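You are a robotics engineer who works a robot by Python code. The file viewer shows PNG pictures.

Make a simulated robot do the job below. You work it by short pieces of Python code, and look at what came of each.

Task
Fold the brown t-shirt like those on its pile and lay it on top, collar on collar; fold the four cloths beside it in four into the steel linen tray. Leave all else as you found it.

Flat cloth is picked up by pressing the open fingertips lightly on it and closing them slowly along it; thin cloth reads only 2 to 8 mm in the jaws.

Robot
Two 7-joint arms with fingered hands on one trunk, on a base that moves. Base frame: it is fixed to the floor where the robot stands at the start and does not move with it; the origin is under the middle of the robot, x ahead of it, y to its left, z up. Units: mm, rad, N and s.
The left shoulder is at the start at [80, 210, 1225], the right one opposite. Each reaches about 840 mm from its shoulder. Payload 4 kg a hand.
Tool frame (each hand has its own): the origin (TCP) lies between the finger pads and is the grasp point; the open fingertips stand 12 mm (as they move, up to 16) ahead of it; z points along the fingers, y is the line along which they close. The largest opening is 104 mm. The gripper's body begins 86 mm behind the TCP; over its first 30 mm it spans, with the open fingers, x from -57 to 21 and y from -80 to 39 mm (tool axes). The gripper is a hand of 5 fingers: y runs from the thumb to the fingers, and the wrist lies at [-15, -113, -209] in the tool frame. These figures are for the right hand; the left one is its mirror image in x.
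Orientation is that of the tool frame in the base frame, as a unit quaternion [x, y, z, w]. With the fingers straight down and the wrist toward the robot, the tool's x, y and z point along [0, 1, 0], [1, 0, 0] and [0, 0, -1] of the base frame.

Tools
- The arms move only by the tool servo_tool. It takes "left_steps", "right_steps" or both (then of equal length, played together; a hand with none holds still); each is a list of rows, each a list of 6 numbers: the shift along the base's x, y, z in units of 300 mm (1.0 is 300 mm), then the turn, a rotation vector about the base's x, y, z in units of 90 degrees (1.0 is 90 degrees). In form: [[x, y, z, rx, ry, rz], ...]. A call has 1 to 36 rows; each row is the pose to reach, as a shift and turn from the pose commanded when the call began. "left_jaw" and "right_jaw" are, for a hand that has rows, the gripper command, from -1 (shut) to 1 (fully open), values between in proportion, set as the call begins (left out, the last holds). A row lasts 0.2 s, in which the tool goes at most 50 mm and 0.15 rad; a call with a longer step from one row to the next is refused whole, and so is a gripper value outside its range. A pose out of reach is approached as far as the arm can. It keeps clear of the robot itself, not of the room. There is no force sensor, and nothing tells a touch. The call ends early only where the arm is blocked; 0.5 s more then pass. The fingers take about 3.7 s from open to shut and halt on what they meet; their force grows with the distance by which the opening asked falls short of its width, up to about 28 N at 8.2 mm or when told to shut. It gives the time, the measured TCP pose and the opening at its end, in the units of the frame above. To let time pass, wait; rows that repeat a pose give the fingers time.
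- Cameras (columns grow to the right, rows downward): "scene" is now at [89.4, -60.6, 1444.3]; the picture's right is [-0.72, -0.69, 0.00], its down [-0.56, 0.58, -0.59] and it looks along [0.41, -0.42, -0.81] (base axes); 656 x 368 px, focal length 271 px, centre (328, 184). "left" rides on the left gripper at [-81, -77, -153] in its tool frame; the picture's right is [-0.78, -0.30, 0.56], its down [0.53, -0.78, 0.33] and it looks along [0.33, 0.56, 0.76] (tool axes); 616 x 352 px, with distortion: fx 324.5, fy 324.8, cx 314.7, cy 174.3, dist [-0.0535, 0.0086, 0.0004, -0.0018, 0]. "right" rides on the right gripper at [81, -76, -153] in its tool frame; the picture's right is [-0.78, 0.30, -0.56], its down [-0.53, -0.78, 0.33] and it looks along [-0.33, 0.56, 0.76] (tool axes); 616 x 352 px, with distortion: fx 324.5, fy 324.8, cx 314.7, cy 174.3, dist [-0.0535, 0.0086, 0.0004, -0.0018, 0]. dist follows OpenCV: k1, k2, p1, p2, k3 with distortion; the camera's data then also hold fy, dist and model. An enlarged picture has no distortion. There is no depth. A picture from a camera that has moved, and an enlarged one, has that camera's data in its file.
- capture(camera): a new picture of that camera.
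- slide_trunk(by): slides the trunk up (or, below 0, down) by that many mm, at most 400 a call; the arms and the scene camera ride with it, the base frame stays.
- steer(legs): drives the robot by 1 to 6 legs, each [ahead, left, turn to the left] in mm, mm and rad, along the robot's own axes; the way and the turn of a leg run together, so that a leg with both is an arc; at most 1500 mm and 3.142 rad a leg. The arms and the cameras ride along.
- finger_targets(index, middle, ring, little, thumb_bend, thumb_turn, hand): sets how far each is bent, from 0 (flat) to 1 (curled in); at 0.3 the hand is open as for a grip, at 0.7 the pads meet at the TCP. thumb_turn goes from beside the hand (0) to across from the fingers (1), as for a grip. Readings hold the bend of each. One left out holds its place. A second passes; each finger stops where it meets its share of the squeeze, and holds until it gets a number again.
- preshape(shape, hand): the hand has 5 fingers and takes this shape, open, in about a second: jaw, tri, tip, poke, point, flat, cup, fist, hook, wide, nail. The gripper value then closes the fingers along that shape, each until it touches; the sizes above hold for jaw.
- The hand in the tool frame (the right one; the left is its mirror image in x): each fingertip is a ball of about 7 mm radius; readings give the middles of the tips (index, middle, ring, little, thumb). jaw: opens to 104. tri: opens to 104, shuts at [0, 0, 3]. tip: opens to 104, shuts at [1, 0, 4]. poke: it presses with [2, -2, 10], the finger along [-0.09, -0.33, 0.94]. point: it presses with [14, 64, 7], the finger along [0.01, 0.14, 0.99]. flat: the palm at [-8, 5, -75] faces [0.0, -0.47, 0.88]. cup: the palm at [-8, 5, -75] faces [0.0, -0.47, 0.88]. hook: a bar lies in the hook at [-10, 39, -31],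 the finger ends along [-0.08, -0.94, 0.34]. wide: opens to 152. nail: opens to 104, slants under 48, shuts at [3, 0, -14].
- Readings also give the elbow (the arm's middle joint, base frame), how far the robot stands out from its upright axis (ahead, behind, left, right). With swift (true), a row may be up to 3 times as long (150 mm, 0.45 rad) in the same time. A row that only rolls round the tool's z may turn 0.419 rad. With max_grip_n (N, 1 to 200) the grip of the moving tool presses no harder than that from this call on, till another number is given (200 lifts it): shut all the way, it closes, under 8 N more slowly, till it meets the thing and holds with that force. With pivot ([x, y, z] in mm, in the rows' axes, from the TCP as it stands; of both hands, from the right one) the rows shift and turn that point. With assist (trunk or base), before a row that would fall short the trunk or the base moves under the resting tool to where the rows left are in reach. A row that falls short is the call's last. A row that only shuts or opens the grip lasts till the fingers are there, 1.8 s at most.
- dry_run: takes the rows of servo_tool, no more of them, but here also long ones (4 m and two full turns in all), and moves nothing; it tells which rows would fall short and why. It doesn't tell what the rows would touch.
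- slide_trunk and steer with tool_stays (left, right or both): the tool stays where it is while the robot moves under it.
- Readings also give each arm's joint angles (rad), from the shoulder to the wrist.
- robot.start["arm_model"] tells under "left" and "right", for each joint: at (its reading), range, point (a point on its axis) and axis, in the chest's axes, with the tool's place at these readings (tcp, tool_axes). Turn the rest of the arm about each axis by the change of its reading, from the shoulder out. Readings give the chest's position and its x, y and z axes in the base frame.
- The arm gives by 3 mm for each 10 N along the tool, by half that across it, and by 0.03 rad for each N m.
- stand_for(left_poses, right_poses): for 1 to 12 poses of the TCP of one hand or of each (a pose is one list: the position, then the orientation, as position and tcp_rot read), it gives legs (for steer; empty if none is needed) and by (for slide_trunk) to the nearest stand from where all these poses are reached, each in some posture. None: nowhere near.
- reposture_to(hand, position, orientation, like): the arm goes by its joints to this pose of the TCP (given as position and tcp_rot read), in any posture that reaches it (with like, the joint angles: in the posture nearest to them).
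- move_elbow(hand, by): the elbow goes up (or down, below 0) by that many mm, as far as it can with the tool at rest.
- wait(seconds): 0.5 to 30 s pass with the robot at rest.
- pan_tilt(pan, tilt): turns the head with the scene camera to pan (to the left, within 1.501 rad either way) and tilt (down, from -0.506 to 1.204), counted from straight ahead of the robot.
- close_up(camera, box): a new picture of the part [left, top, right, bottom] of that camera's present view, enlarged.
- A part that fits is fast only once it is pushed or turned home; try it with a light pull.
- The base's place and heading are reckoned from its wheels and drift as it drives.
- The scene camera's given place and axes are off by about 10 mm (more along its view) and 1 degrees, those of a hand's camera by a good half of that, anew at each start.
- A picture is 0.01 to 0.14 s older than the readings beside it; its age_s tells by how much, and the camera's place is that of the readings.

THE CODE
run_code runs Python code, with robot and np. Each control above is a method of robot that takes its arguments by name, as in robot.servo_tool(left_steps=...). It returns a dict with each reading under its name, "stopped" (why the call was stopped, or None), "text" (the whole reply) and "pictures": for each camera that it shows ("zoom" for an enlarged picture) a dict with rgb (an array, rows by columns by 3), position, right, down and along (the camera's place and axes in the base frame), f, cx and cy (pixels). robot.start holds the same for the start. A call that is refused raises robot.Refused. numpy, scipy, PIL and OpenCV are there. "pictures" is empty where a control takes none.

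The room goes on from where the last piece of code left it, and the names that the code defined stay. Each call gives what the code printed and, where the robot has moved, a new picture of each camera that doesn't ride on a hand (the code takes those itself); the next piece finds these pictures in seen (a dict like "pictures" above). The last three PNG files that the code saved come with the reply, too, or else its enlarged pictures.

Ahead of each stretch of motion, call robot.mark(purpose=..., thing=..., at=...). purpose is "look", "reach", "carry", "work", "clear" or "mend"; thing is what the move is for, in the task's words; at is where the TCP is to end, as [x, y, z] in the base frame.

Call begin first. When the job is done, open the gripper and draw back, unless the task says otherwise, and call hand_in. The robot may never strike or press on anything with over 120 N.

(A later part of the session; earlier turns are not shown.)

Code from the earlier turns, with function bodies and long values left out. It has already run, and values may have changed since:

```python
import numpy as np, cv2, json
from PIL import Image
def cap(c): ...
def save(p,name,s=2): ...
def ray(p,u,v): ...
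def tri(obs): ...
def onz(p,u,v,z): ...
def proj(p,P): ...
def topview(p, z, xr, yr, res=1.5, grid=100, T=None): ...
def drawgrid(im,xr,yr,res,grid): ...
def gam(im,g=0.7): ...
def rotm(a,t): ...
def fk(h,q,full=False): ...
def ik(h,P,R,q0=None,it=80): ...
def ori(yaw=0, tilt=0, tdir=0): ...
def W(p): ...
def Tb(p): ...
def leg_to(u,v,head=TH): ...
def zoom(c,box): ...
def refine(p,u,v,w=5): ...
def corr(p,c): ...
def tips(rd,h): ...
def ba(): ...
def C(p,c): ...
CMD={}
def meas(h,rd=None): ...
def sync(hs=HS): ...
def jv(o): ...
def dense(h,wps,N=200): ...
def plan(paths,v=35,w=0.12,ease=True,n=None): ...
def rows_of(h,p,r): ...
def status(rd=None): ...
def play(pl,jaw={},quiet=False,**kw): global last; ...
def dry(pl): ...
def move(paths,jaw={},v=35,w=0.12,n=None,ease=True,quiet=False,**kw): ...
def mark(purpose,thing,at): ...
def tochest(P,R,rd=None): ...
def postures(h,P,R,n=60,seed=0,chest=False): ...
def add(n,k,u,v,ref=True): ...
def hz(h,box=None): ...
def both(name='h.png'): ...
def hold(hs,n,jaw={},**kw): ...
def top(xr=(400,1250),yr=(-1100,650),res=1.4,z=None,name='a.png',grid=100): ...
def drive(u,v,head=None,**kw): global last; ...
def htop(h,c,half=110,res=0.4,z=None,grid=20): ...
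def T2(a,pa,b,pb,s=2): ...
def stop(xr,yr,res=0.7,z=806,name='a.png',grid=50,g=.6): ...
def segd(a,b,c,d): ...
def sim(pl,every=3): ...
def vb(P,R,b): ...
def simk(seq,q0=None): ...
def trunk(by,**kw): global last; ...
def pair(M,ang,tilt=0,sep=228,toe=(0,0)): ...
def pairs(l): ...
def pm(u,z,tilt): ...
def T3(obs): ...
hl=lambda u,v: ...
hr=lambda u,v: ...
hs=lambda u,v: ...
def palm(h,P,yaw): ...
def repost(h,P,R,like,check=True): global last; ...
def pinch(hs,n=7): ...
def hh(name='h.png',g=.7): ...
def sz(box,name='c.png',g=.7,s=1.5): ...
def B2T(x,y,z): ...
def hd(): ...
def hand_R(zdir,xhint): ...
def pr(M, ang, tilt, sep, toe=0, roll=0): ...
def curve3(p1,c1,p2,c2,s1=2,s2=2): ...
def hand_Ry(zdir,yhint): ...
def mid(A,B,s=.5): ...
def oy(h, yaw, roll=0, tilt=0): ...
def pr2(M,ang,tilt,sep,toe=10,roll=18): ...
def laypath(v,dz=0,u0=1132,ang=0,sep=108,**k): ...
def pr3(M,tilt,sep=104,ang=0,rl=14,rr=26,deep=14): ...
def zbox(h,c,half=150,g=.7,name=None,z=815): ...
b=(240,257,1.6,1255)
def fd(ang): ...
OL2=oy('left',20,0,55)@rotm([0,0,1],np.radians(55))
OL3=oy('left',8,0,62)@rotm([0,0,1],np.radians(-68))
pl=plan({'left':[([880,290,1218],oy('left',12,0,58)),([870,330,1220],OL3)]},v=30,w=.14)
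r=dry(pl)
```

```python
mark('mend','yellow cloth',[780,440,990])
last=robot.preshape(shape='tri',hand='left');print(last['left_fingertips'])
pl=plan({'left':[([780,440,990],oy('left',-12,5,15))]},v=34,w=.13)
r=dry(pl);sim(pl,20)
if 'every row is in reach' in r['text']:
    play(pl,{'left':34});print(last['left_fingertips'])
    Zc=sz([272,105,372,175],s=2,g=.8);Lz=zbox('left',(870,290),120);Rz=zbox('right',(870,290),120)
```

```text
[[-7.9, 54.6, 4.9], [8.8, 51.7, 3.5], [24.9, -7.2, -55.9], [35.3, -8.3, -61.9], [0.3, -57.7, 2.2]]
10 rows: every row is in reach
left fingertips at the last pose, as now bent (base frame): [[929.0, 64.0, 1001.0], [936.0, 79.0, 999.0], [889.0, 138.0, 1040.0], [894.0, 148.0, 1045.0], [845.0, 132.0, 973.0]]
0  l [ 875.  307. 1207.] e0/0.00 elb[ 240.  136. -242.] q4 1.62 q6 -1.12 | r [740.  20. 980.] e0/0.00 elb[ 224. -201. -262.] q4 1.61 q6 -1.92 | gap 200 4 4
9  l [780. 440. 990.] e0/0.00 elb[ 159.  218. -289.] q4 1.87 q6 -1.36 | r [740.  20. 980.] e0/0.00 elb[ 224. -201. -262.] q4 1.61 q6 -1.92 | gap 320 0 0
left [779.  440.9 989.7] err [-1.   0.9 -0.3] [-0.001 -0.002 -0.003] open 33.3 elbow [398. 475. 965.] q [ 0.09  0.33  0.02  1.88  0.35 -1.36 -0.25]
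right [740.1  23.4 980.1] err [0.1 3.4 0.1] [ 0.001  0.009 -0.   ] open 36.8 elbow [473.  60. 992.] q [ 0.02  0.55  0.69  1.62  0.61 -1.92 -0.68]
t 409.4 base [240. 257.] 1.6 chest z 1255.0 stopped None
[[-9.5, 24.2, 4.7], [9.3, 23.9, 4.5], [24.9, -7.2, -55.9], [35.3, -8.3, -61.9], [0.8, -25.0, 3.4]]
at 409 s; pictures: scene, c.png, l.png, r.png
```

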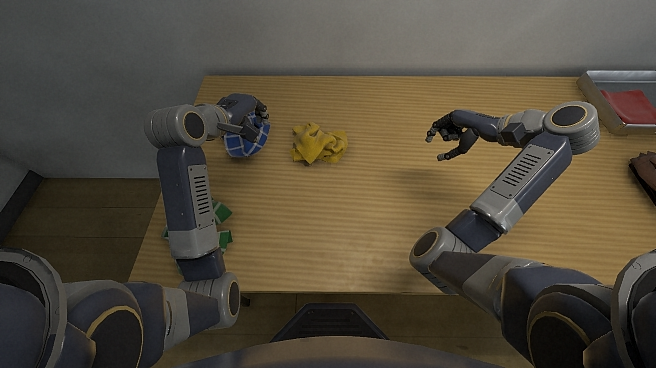

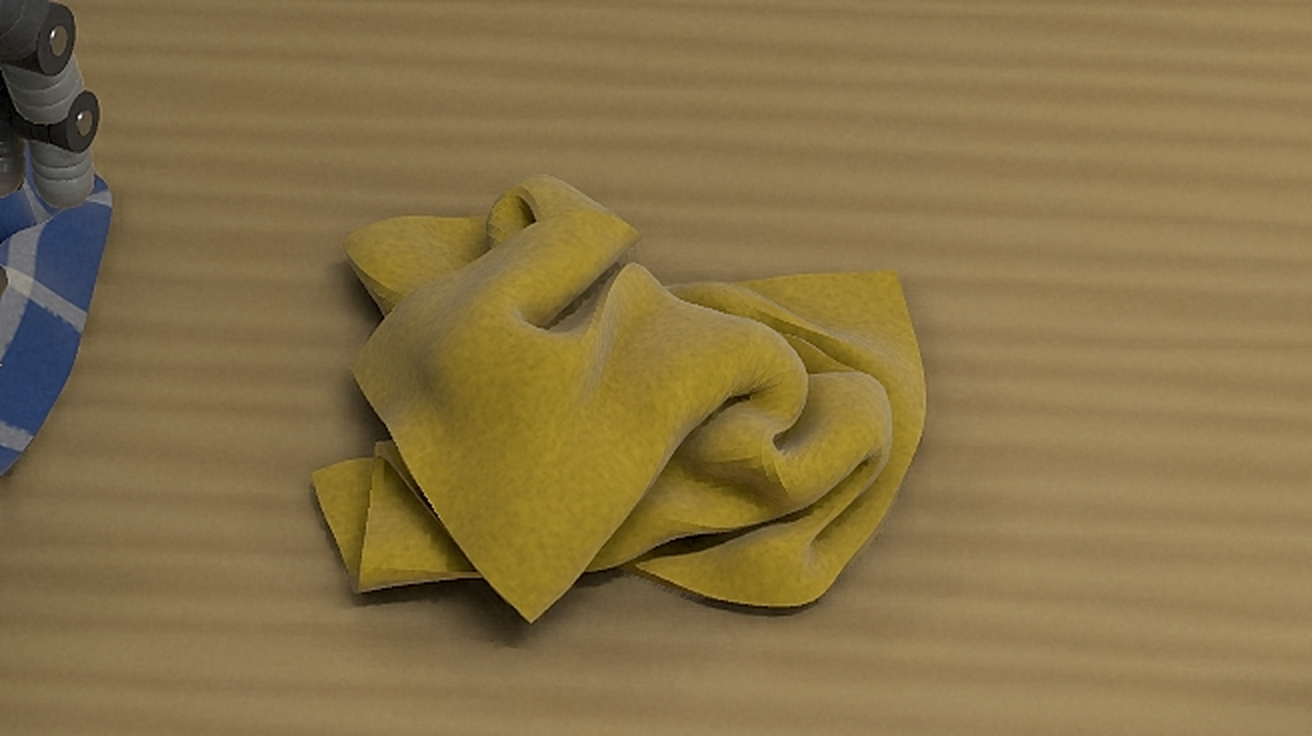

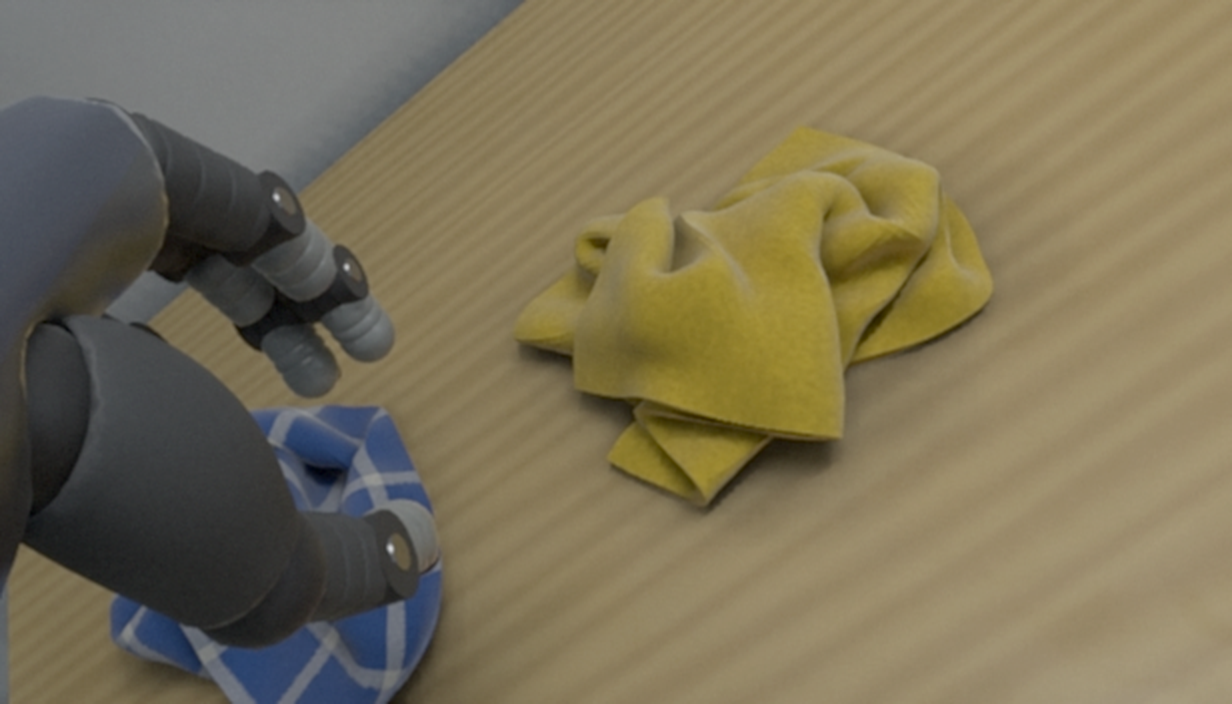

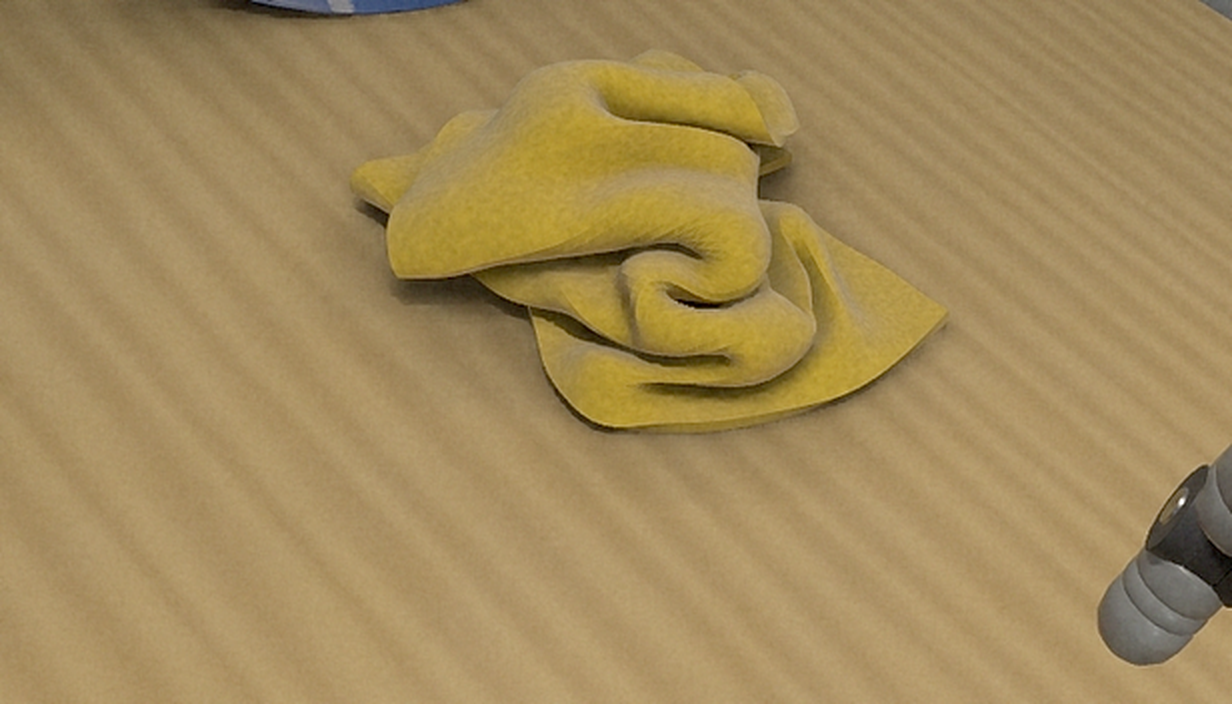

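```python
Zb=sz([286,140,318,168],s=2,g=.65)
Lf=C(cap('left'),'left');cB=Tb(onz(Zc,315/2,475/2,806));cC=Tb(onz(Zc,897/2,272/2,804.5));print(cB.round(0),cC.round(0),Tb(onz(Rz,947/2,313/2,804.5)).round(0))
Lb=zbox('left',cB[:2]+[0,-20],45,g=.65,z=810)
print('B',T3([(Zc,314/2,474/2),(Lz,610/2,461/2)]),'fold pt',T3([(Zc,358/2,590/2),(Lz,707/2,503/2)]),'A',T3([(Zc,532/2,621/2),(Lz,841/2,438/2),(Rz,398/2,278/2)]))
for x,y in [(925,400),(800,275),(810,310)]: print(Tb(onz(Zc,x/2,y/2,805)).round(0))
```

```text
[858. 398. 806.] [943. 224. 804.] [946. 227. 804.]
B (array([860.7, 398.9, 802.5]), [0.3, 0.3]) fold pt (array([816.3, 381. , 806.6]), [0.2, 0.2]) A (array([801.9, 330. , 815.3]), [1.5, 0.7, 1.7])
[892. 216. 805.]
[940. 254. 805.]
[926. 251. 805.]
at 409 s; pictures: c.png, l.png
```

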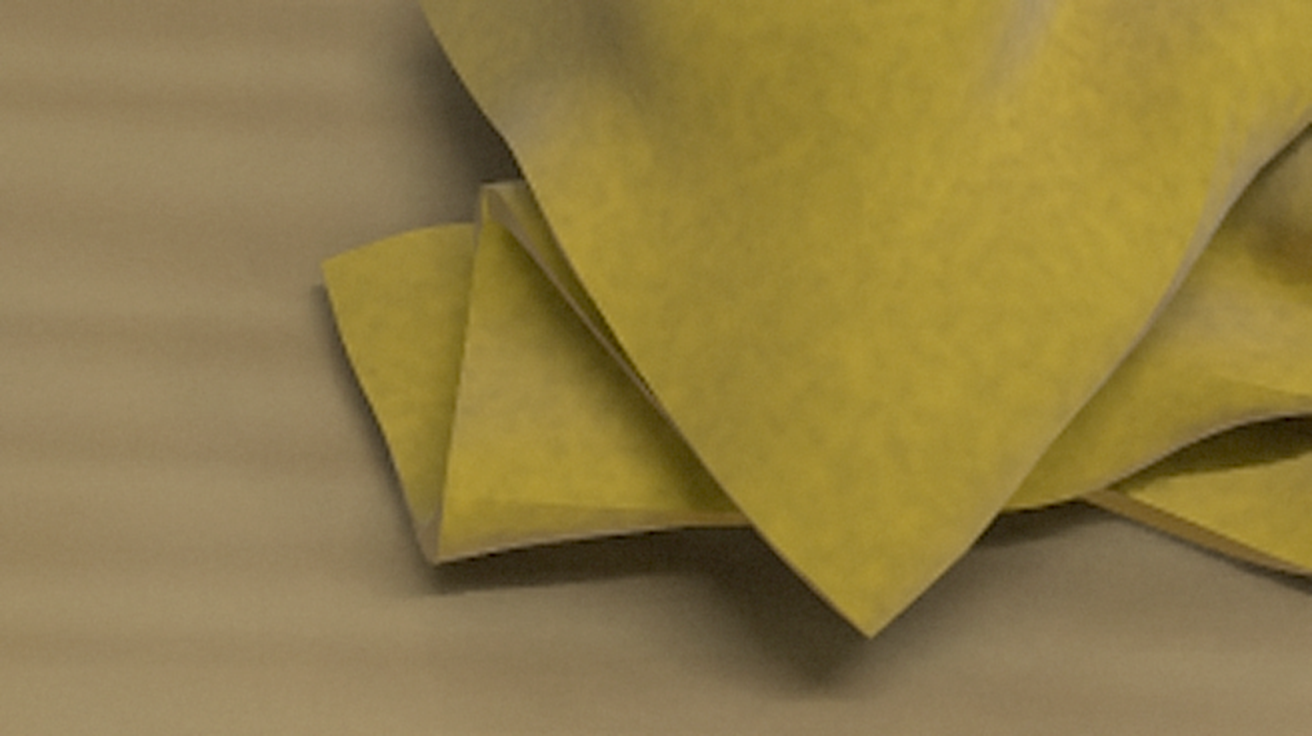

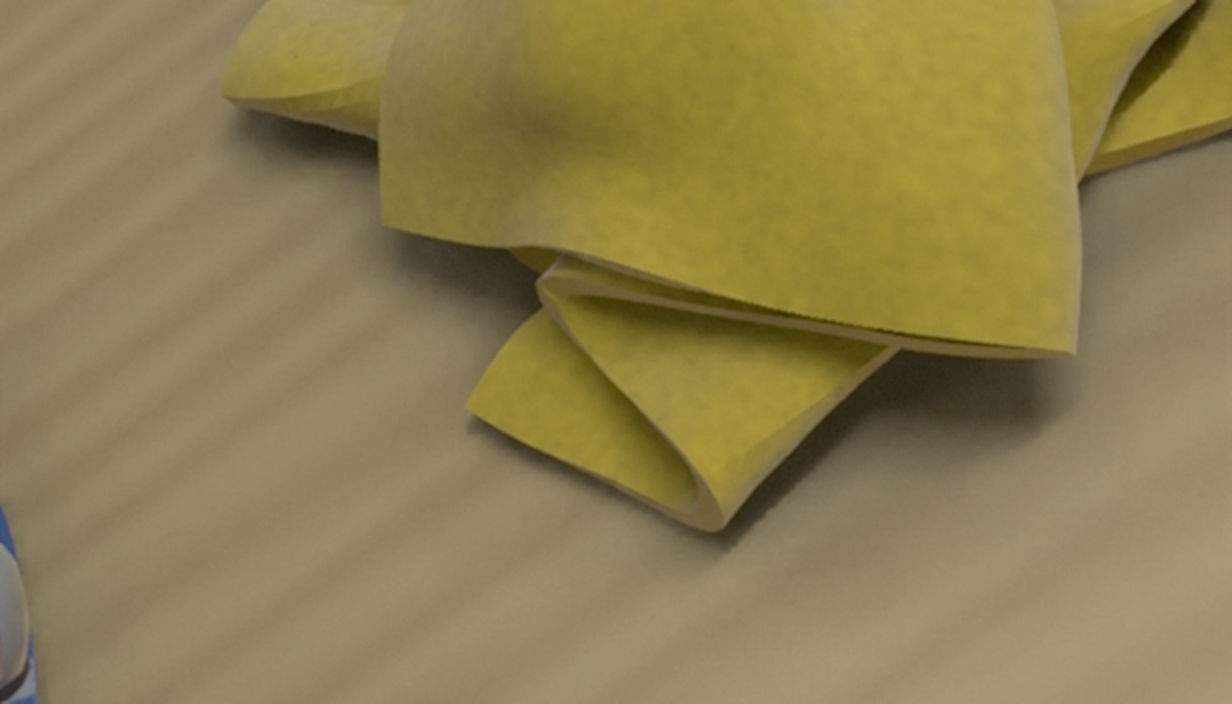

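```python
dg=fd(135);cC=np.array([944.5,225.5,0]);PC=cC+30*dg+[0,0,811];OL=oy('left',-45,-6,2)
pl=plan({'left':[([880,300,915],mid(CMD['left'][1],OL,.8)),(PC+[0,0,30],OL)]},v=32)
r=dry(pl);sim(pl,20);simk([(b,{'left':(PC,OL)})])
if 'every row is in reach' in r['text']:
    mark('mend','yellow cloth',PC);play(pl,{'left':28})
    Image.fromarray(htop('left',PC,80,0.25,z=804.5)).save('a.png');print(Tb(tips(last,'left')).round(0)[[0,1,4]]);Rz=zbox('right',PC[:2],70)
```

```text
11 rows: every row is in reach
left fingertips at the last pose, as now bent (base frame): [[947.0, -158.0, 837.0], [963.0, -151.0, 839.0], [960.0, -117.0, 899.0], [969.0, -112.0, 906.0], [937.0, -109.0, 837.0]]
0  l [787. 429. 988.] e0/0.00 elb[ 166.  217. -287.] q4 1.84 q6 -1.35 | r [740.  20. 980.] e0/0.00 elb[ 224. -201. -262.] q4 1.61 q6 -1.92 | gap 320 0 0
10  l [923. 247. 841.] e0/0.00 elb[ 305.  159. -190.] q4 0.51 q6 -0.81 | r [740.  20. 980.] e0/0.00 elb[ 224. -201. -262.] q4 1.61 q6 -1.92 | gap 172 4 3
(240, 257, 1.6, 1255)  l [ 683.  -29. -444.] e0/0.00 elb[ 317.  148. -171.] q4 0.25 q6 -0.66 | r [ 488. -246. -274.] e0/0.00 elb[ 224. -201. -262.] q4 1.61 q6 -1.92 | gap 171 4 3
left [922.1 246.9 840.7] err [-1.2  0.2 -0.3] [-0.003 -0.003 -0.003] open 28.3 elbow [ 543.  423. 1059.] q [-0.23  0.93 -0.18  0.55  0.45 -0.83 -0.65]
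right [740.   22.9 980. ] err [-0.   2.9  0. ] [ 0.001  0.009 -0.   ] open 36.8 elbow [473.  60. 992.] q [ 0.02  0.55  0.69  1.62  0.61 -1.92 -0.68]
t 412.1 base [240. 257.] 1.6 chest z 1255.0 stopped None
[[932. 226. 836.]
 [944. 238. 839.]
 [908. 263. 837.]]
at 412 s; pictures: scene, a.png, r.png
```

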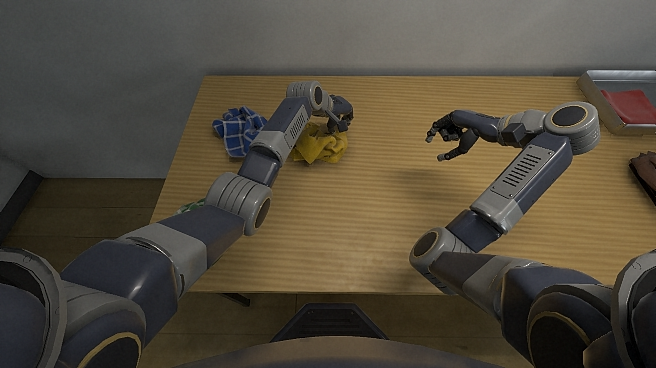

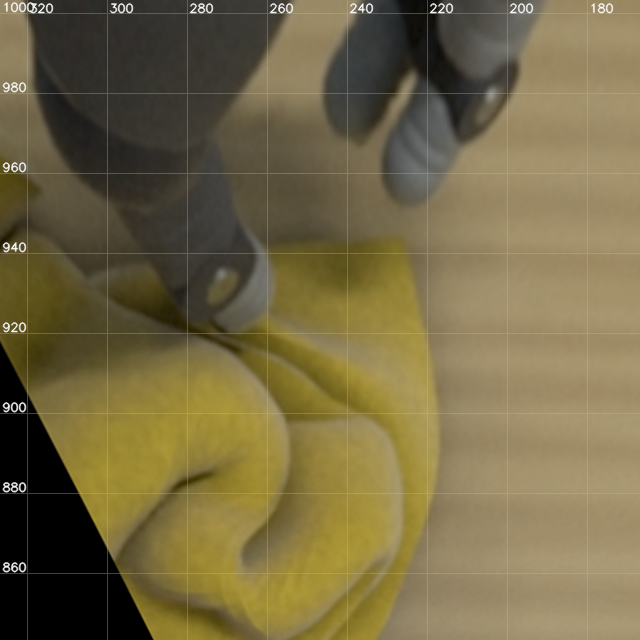

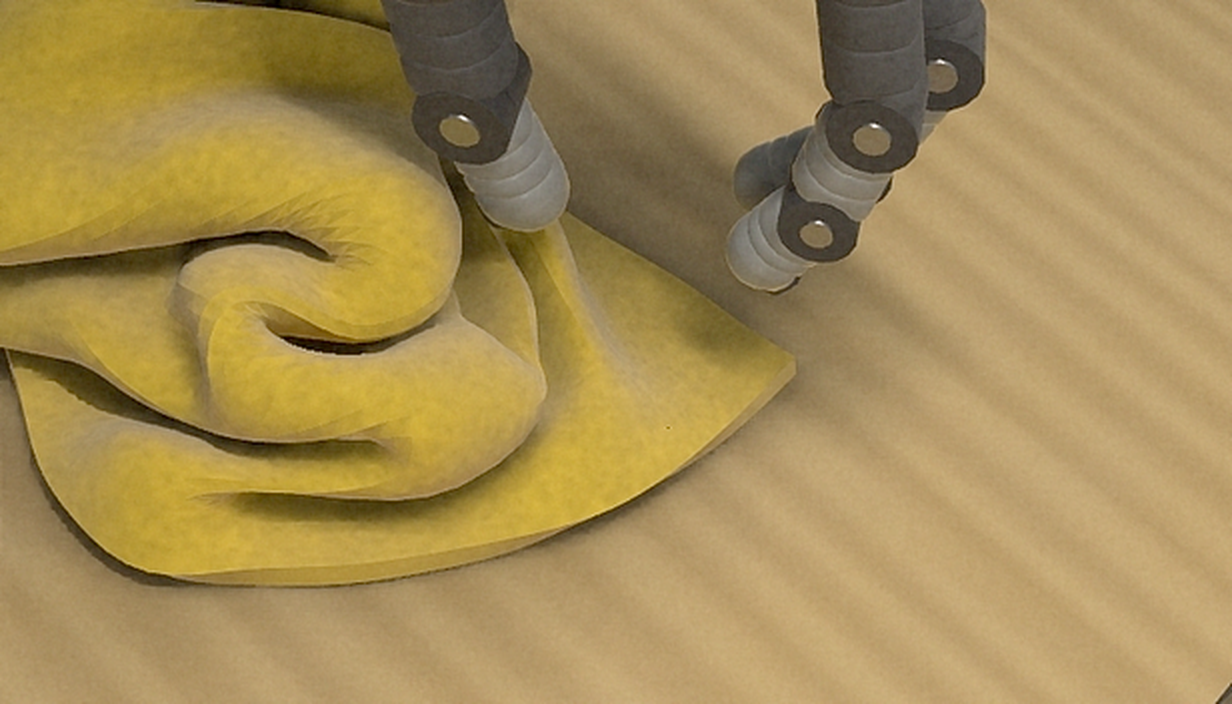

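```python
PC=np.array([928,240,811.]);OL=oy('left',-42,-3,-1)
r=dry(plan({'left':[(PC,OL)]}))
move({'left':[(PC+[1,-1,14],OL)]},{'left':20},n=3,quiet=True);move({'left':[PC]},v=7);print(Tb(tips(last,'left')).round(1)[[0,1,4]])
a=gam(zbox('right',PC[:2],60)['rgb'])
pinch(['left'],6)
move({'left':[PC+[0,0,40]]},v=14)
c=gam(zbox('right',PC[:2],60,z=830)['rgb']);Image.fromarray(np.vstack([np.hstack([a,c]),np.hstack([hz('left'),hz('left',[150,100,550,352])])])).save('r.png')
```

```text
2 rows: every row is in reach
left fingertips at the last pose, as now bent (base frame): [[949.0, -163.0, 806.0], [965.0, -156.0, 807.0], [965.0, -126.0, 868.0], [975.0, -120.0, 875.0], [938.0, -121.0, 808.0]]
left [928.  240.2 814. ] err [0.  0.2 3. ] [-0.002 -0.007 -0.002] open 19.3 elbow [ 566.  404. 1095.] q [-0.28  1.07 -0.15  0.21  0.48 -0.7  -0.66]
right [739.5  22.8 980.3] err [-0.5  2.8  0.3] [ 0.001  0.009 -0.   ] open 36.8 elbow [473.  60. 992.] q [ 0.02  0.55  0.69  1.62  0.61 -1.92 -0.68]
t 414.8 base [240. 257.] 1.6 chest z 1255.1 stopped None
[[934.1 223.  808.8]
 [946.7 235.9 810.4]
 [915.  252.5 812. ]]
left tips [-9.5, 0.4, 3.5] [9.4, 0.5, 2.7] [-0.2, 1.2, 2.7]
left [926.6 241.  851. ] err [-1.4  1.   0. ] [ 0.002 -0.004 -0.   ] open 0.0 elbow [ 559.  413. 1082.] q [-0.26  1.02 -0.18  0.43  0.42 -0.86 -0.56]
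right [740.2  22.8 979.9] err [ 0.2  2.8 -0.1] [ 0.001  0.009 -0.   ] open 36.8 elbow [473.  60. 992.] q [ 0.02  0.55  0.69  1.62  0.61 -1.92 -0.68]
t 417.8 base [240. 257.] 1.6 chest z 1255.0 stopped None
at 419 s; pictures: scene, r.png
```

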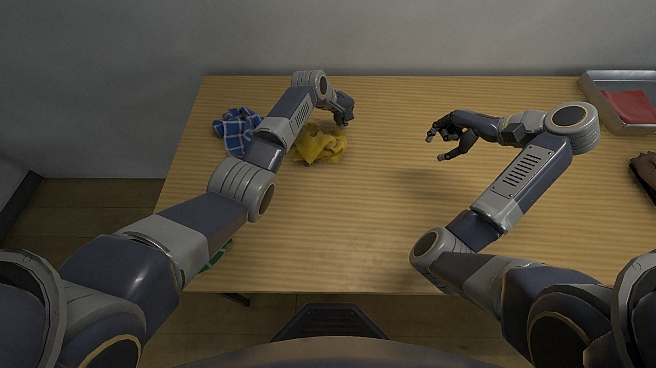

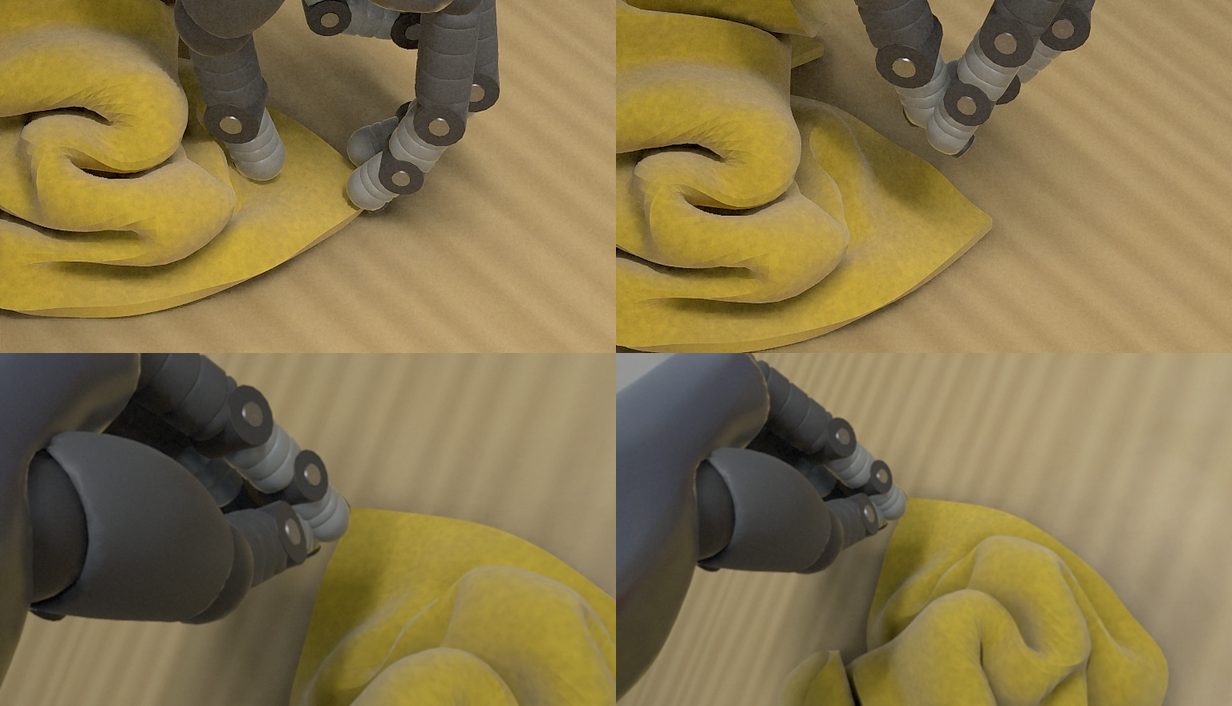

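```python
Image.fromarray(np.hstack([htop('left',[920,240],80,0.25,z=805),htop('right',[920,240],80,0.25,z=805)])).save('a.png');Rz=zbox('right',[920,240],60)
```

```text
at 421 s; pictures: a.png, r.png
```

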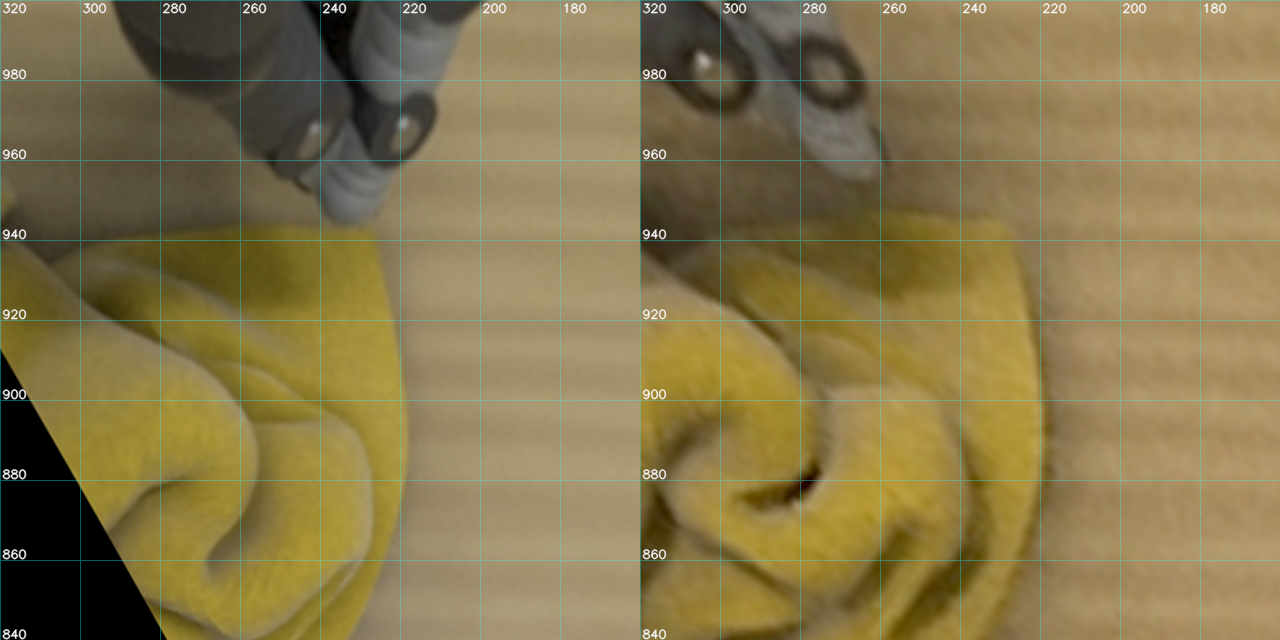

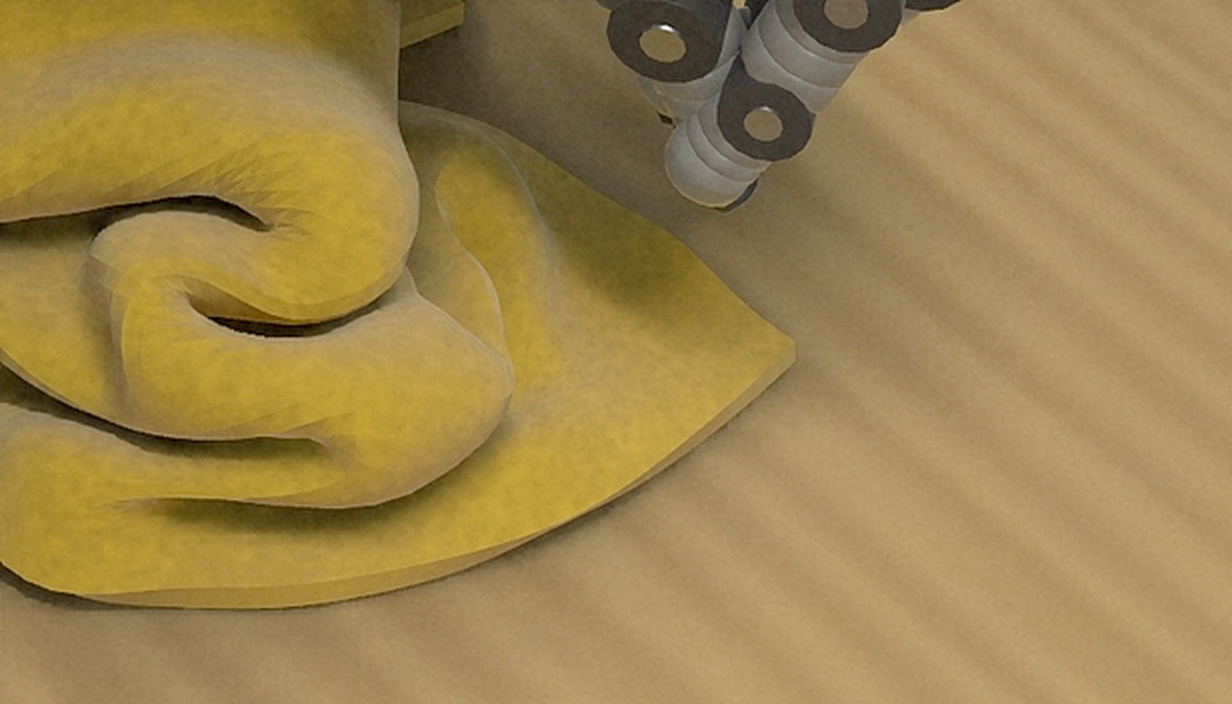

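```python
PC=np.array([914,233,810.5]);OL=oy('left',4,-2,1)
r=dry(plan({'left':[(PC+[0,0,25],OL),(PC,OL)]}))
if 'every row is in reach' in r['text']:
    last=robot.preshape(shape='jaw',hand='left')
    move({'left':[(PC+[0,0,28],OL)]},{'left':30},n=9,quiet=True);print(last['left_opening'],Tb(tips(last,'left')).round(0).tolist())
    Image.fromarray(np.hstack([htop('left',[920,240],80,0.25,z=805),htop('right',[920,240],80,0.25,z=805)])).save('a.png')
```

```text
9 rows: every row is in reach
left fingertips at the last pose, as now bent (base frame): [[930.0, -146.0, 807.0], [928.0, -130.0, 813.0], [934.0, -118.0, 876.0], [936.0, -107.0, 882.0], [945.0, -144.0, 815.0]]
28.3 [[936.0, 230.0, 836.0], [934.0, 246.0, 836.0], [933.0, 264.0, 840.0], [934.0, 278.0, 854.0], [891.0, 233.0, 836.0]]
at 426 s; pictures: scene, a.png
```

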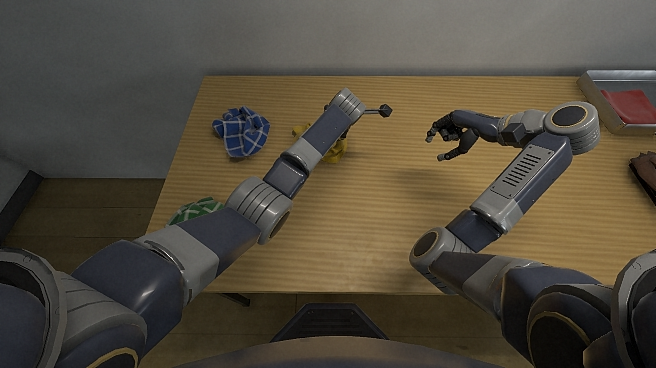

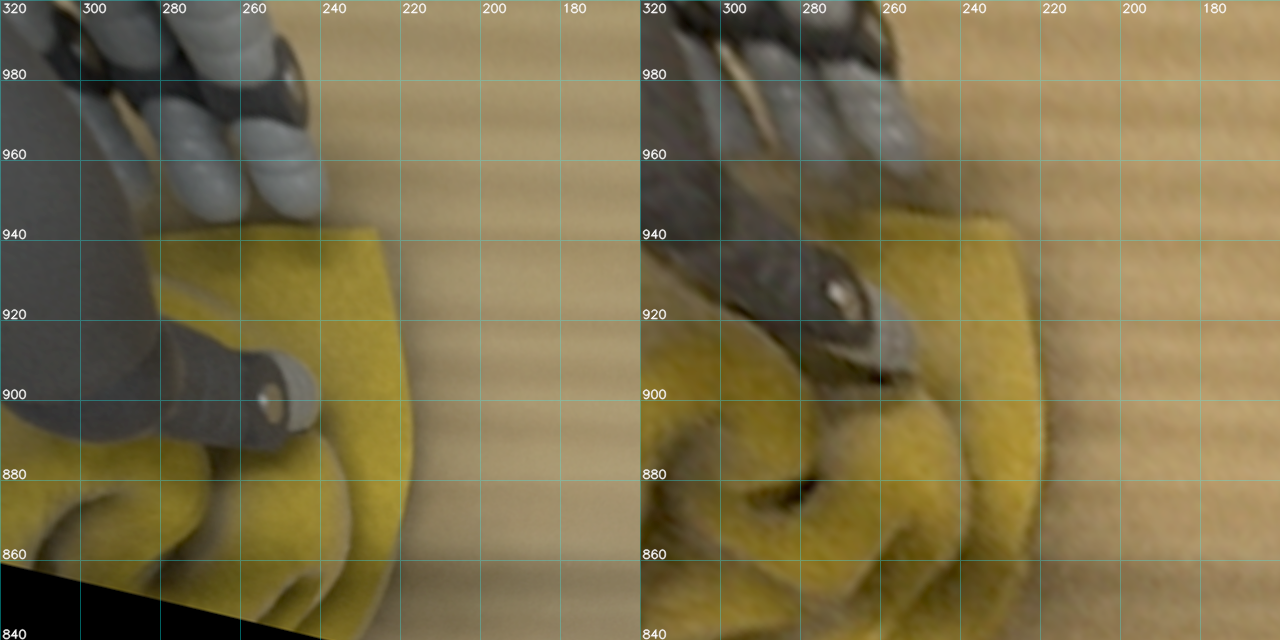

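```python
PC=np.array([915.5,231,810.]);OL=oy('left',9,-1,1)
r=dry(plan({'left':[(PC,OL)]}))
move({'left':[(PC,OL)]},v=9);print(Tb(tips(last,'left')).round(1)[[0,1,4]].tolist())
a=gam(zbox('right',PC[:2],60)['rgb'])
pinch(['left'],7)
move({'left':[PC+[-4,0,40]]},v=14)
c=gam(zbox('right',PC[:2],60,z=830)['rgb']);Image.fromarray(np.vstack([np.hstack([a,c]),np.hstack([hz('left'),hz('left',[150,100,550,352])])])).save('r.png')
```

```text
1 rows: every row is in reach
left fingertips at the last pose, as now bent (base frame): [[952.0, -155.0, 806.0], [957.0, -139.0, 807.0], [962.0, -122.0, 811.0], [967.0, -108.0, 823.0], [911.0, -139.0, 807.0]]
left [915.3 231.1 814.1] err [-0.2  0.1  4.1] [-0.003  0.    -0.004] open 30.2 elbow [ 539.  376. 1072.] q [-0.44  0.98 -0.26  0.37 -0.31 -0.87  0.92]
right [739.4  22.8 980.1] err [-0.6  2.8  0.1] [ 0.001  0.009 -0.   ] open 36.8 elbow [473.  60. 992.] q [ 0.02  0.55  0.69  1.62  0.61 -1.92 -0.68]
t 427.6 base [240. 257.] 1.6 chest z 1255.1 stopped None
[[938.8, 229.1, 810.6], [935.7, 244.9, 810.2], [894.1, 229.2, 810.7]]
left tips [-5.0, 3.5, 4.1] [10.3, 3.2, 3.5] [1.2, -10.7, 3.8]
left [910.9 232.1 849.4] err [-0.6  1.1 -0.6] [ 0.     0.001 -0.004] open 0.0 elbow [ 534.  382. 1062.] q [-0.42  0.94 -0.25  0.57 -0.29 -1.02  0.84]
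right [740.2  22.6 979.9] err [ 0.2  2.6 -0.1] [ 0.001  0.009 -0.   ] open 36.8 elbow [473.  60. 992.] q [ 0.02  0.55  0.69  1.62  0.61 -1.92 -0.68]
t 431.4 base [240. 257.] 1.6 chest z 1255.0 stopped None
at 432 s; pictures: scene, r.png
```

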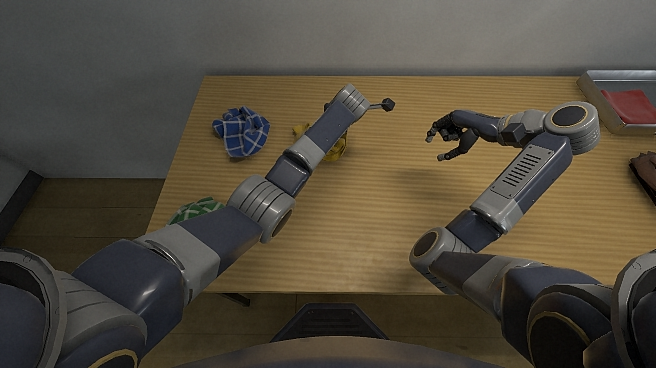

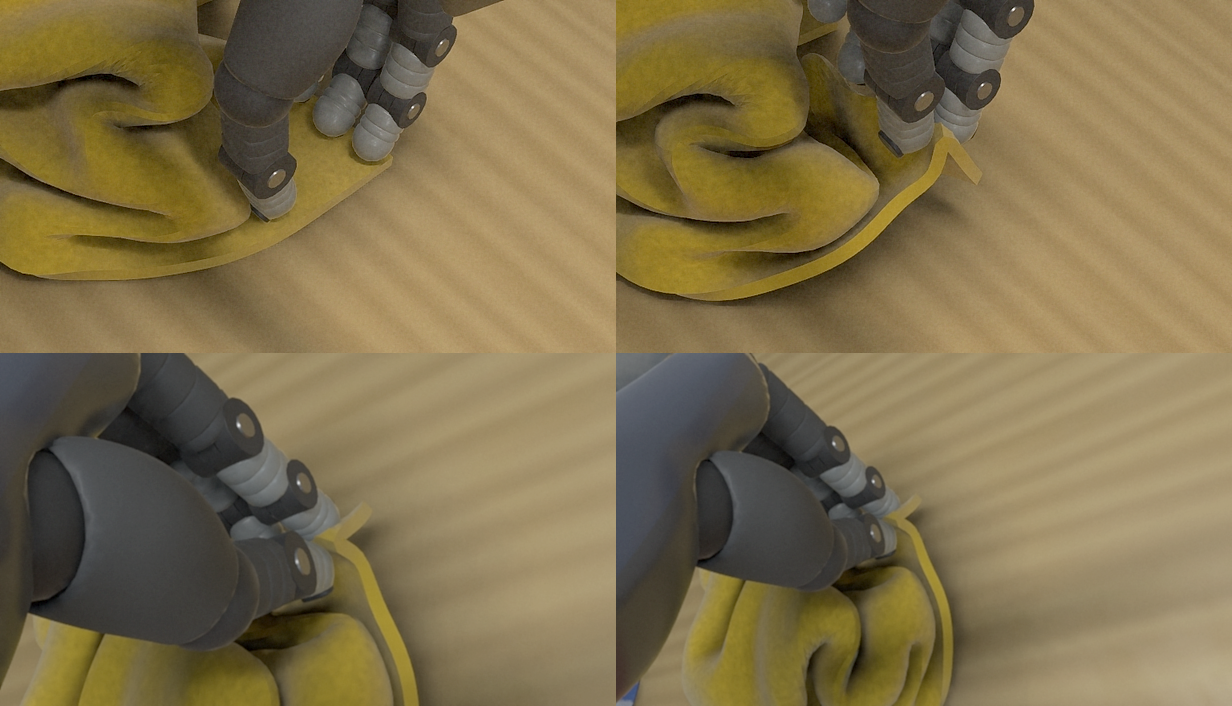

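```python
pl=plan({'left':[([895,265,950],oy('left',3,0,15)),([860,300,1100],oy('left',-5,0,36)),([820,320,1220],oy('left',-10,0,52))]},v=32)
r=dry(pl)
if 'every row is in reach' in r['text']:
    mark('work','yellow cloth',[820,320,1220]);play(pl)
    Zc=sz([220,0,420,170],s=2,g=.7);hh()
```

```text
15 rows: every row is in reach
left fingertips at the last pose, as now bent (base frame): [[880.0, -33.0, 1220.0], [889.0, -19.0, 1219.0], [895.0, -1.0, 1220.0], [896.0, 16.0, 1229.0], [878.0, -23.0, 1211.0]]
left [ 819.2  321.1 1220.3] err [-0.8  1.1  0.3] [ 0.001 -0.002 -0.001] open 0.0 elbow [473. 467. 997.] q [-0.07  0.6  -0.33  2.03 -0.16 -1.08  0.26]
right [740.3  23.2 980. ] err [0.3 3.2 0. ] [ 0.001  0.009 -0.   ] open 36.8 elbow [473.  60. 992.] q [ 0.02  0.55  0.69  1.62  0.61 -1.92 -0.68]
t 435.1 base [240. 257.] 1.6 chest z 1255.1 stopped None
at 436 s; pictures: scene, c.png, h.png
```

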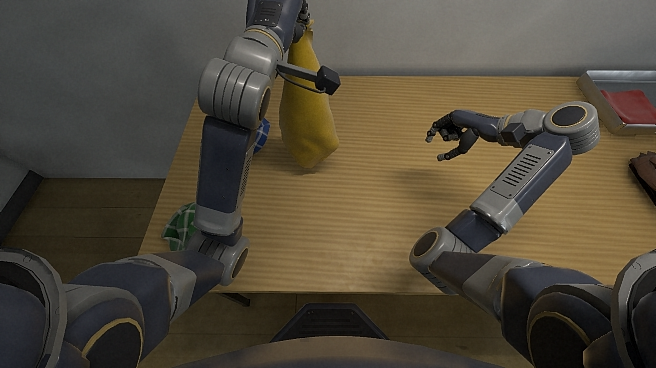

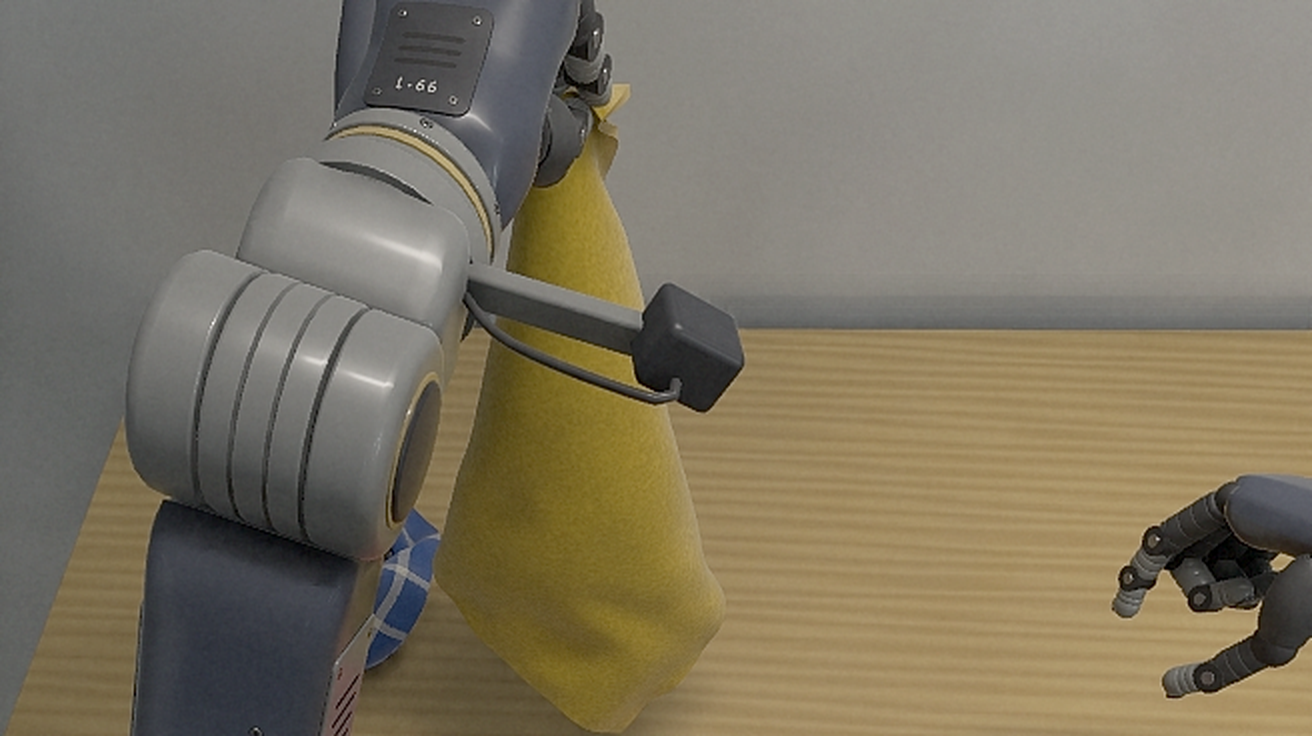

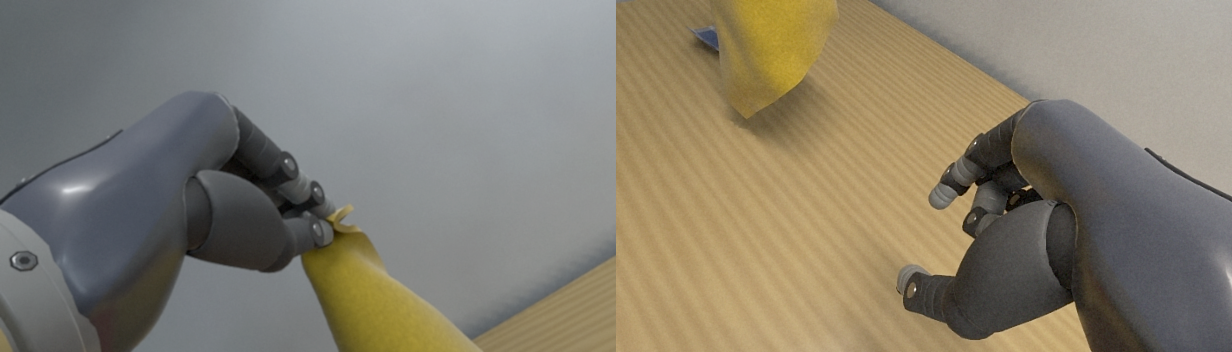

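```python
GR=hand_Ry([0.3,0.88,-0.35],[0.95,-0.3,0.05]);OL=oy('left',-78,0,48)
pl=plan({'left':[([800,290,1228],OL)],'right':[([765,40,965],GR)]},v=30,w=.12)
r=dry(pl);sim(pl,4)
if 'every row is in reach' in r['text']:
    last=robot.preshape(shape='jaw',hand='right')
    mark('reach','yellow cloth',[765,40,965]);play(pl,{'right':40})
    Zc=sz([230,0,430,180],s=2,g=.7);hh()
```

```text
12 rows: every row is in reach
left fingertips at the last pose, as now bent (base frame): [[840.0, -48.0, 1228.0], [858.0, -51.0, 1226.0], [877.0, -50.0, 1228.0], [893.0, -45.0, 1238.0], [850.0, -41.0, 1220.0]]
right fingertips at the last pose, as now bent (base frame): [[743.0, -272.0, 965.0], [687.0, -292.0, 973.0], [677.0, -300.0, 960.0], [669.0, -306.0, 952.0], [703.0, -240.0, 963.0]]
0  l [ 819.  319. 1220.] e0/0.00 elb[ 234.  211. -257.] q4 2.02 q6 -1.06 | r [741.  21. 979.] e0/0.00 elb[ 223. -200. -263.] q4 1.61 q6 -1.91 | gap 270 4 4
4  l [ 812.  308. 1223.] e0/0.00 elb[ 250.  255. -243.] q4 1.90 q6 -1.05 | r [750.  28. 974.] e0/0.00 elb[ 202. -186. -273.] q4 1.59 q6 -1.77 | gap 319 0 0
8  l [ 804.  296. 1226.] e0/0.00 elb[ 285.  278. -208.] q4 1.57 q6 -1.25 | r [760.  36. 968.] e0/0.00 elb[ 162. -172. -286.] q4 1.59 q6 -1.54 | gap 313 3 3
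11  l [ 800.  290. 1228.] e0/0.00 elb[ 310.  277. -179.] q4 1.32 q6 -1.42 | r [765.  40. 965.] e0/0.00 elb[ 129. -170. -293.] q4 1.60 q6 -1.36 | gap 309 3 3
left [ 799.1  291.1 1228.3] err [-0.9  1.1  0.3] [-0.004  0.001 -0.004] open 0.0 elbow [ 549.  534. 1074.] q [ 0.24  0.99 -0.24  1.32  1.61 -1.44 -0.84]
right [765.2  43.4 965.1] err [0.2 3.4 0.1] [0.009 0.006 0.008] open 39.8 elbow [373.  83. 960.] q [-0.35  0.22  1.08  1.61  1.09 -1.35 -0.05]
t 441.6 base [240. 257.] 1.6 chest z 1255.1 stopped None
at 442 s; pictures: scene, c.png, h.png
```

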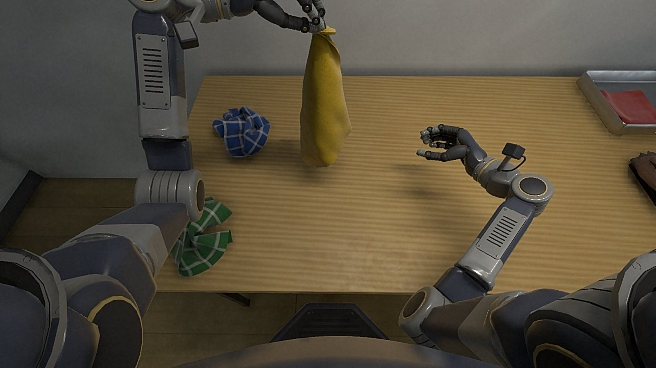

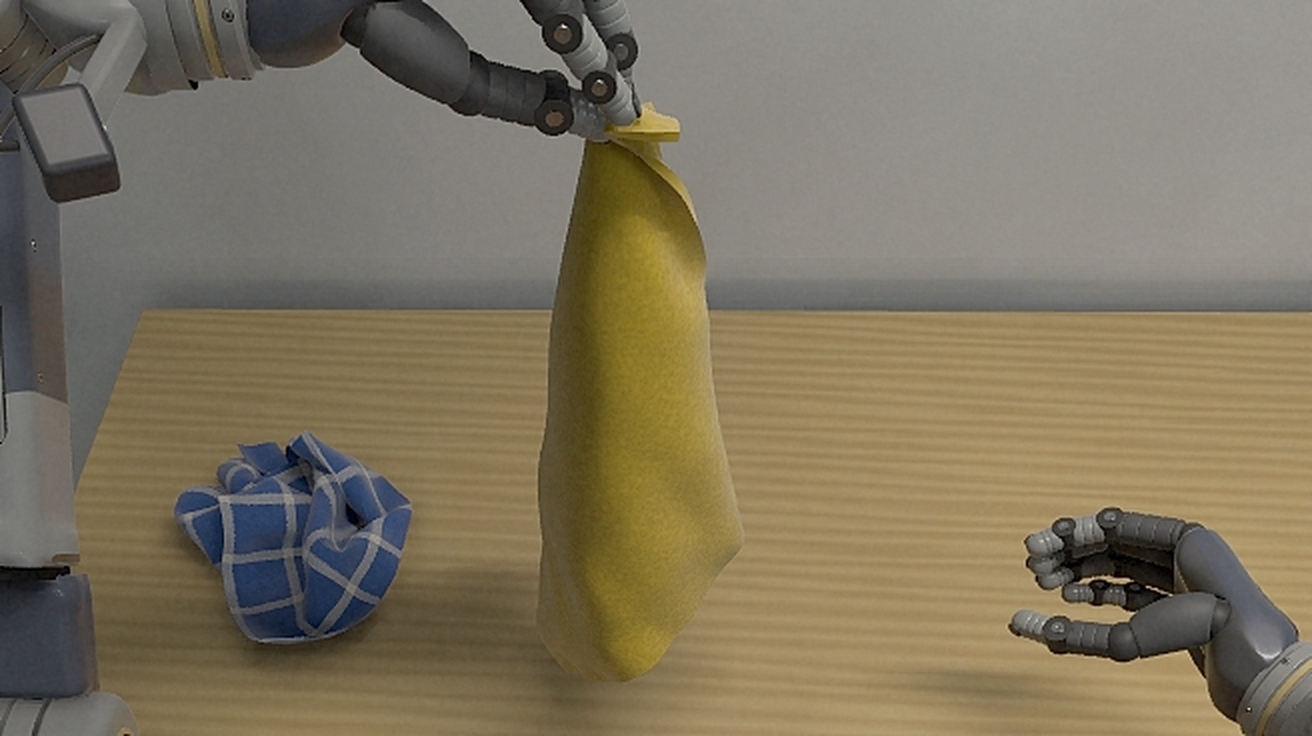

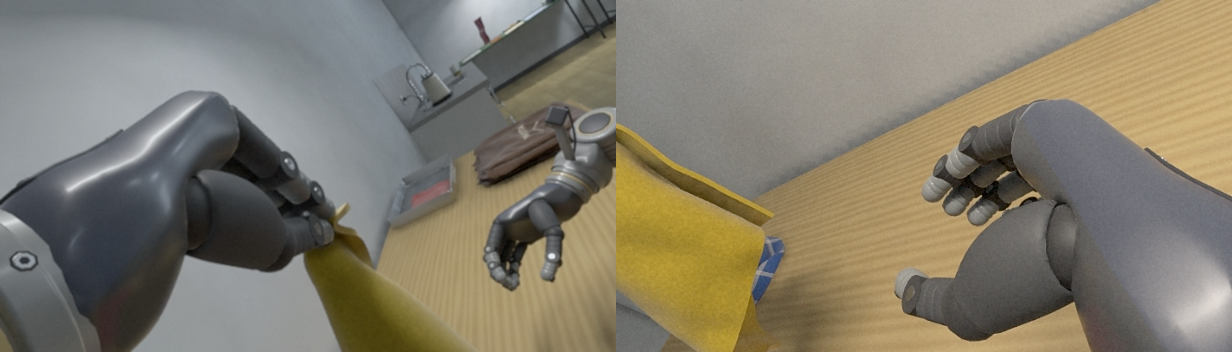

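```python
Rz=C(zoom('right',[0,110,300,352]),'right');Image.fromarray(gam(Rz['rgb'],.7)).resize((1232,704),Image.LANCZOS).save('r.png')
Zc=sz([285,85,375,175],s=2,g=.7)
Lz=C(zoom('left',[290,190,530,352]),'left');Image.fromarray(gam(Lz['rgb'],.7)).resize((1232,704),Image.LANCZOS).save('l.png')
```

```text
at 446 s; pictures: r.png, c.png, l.png
```

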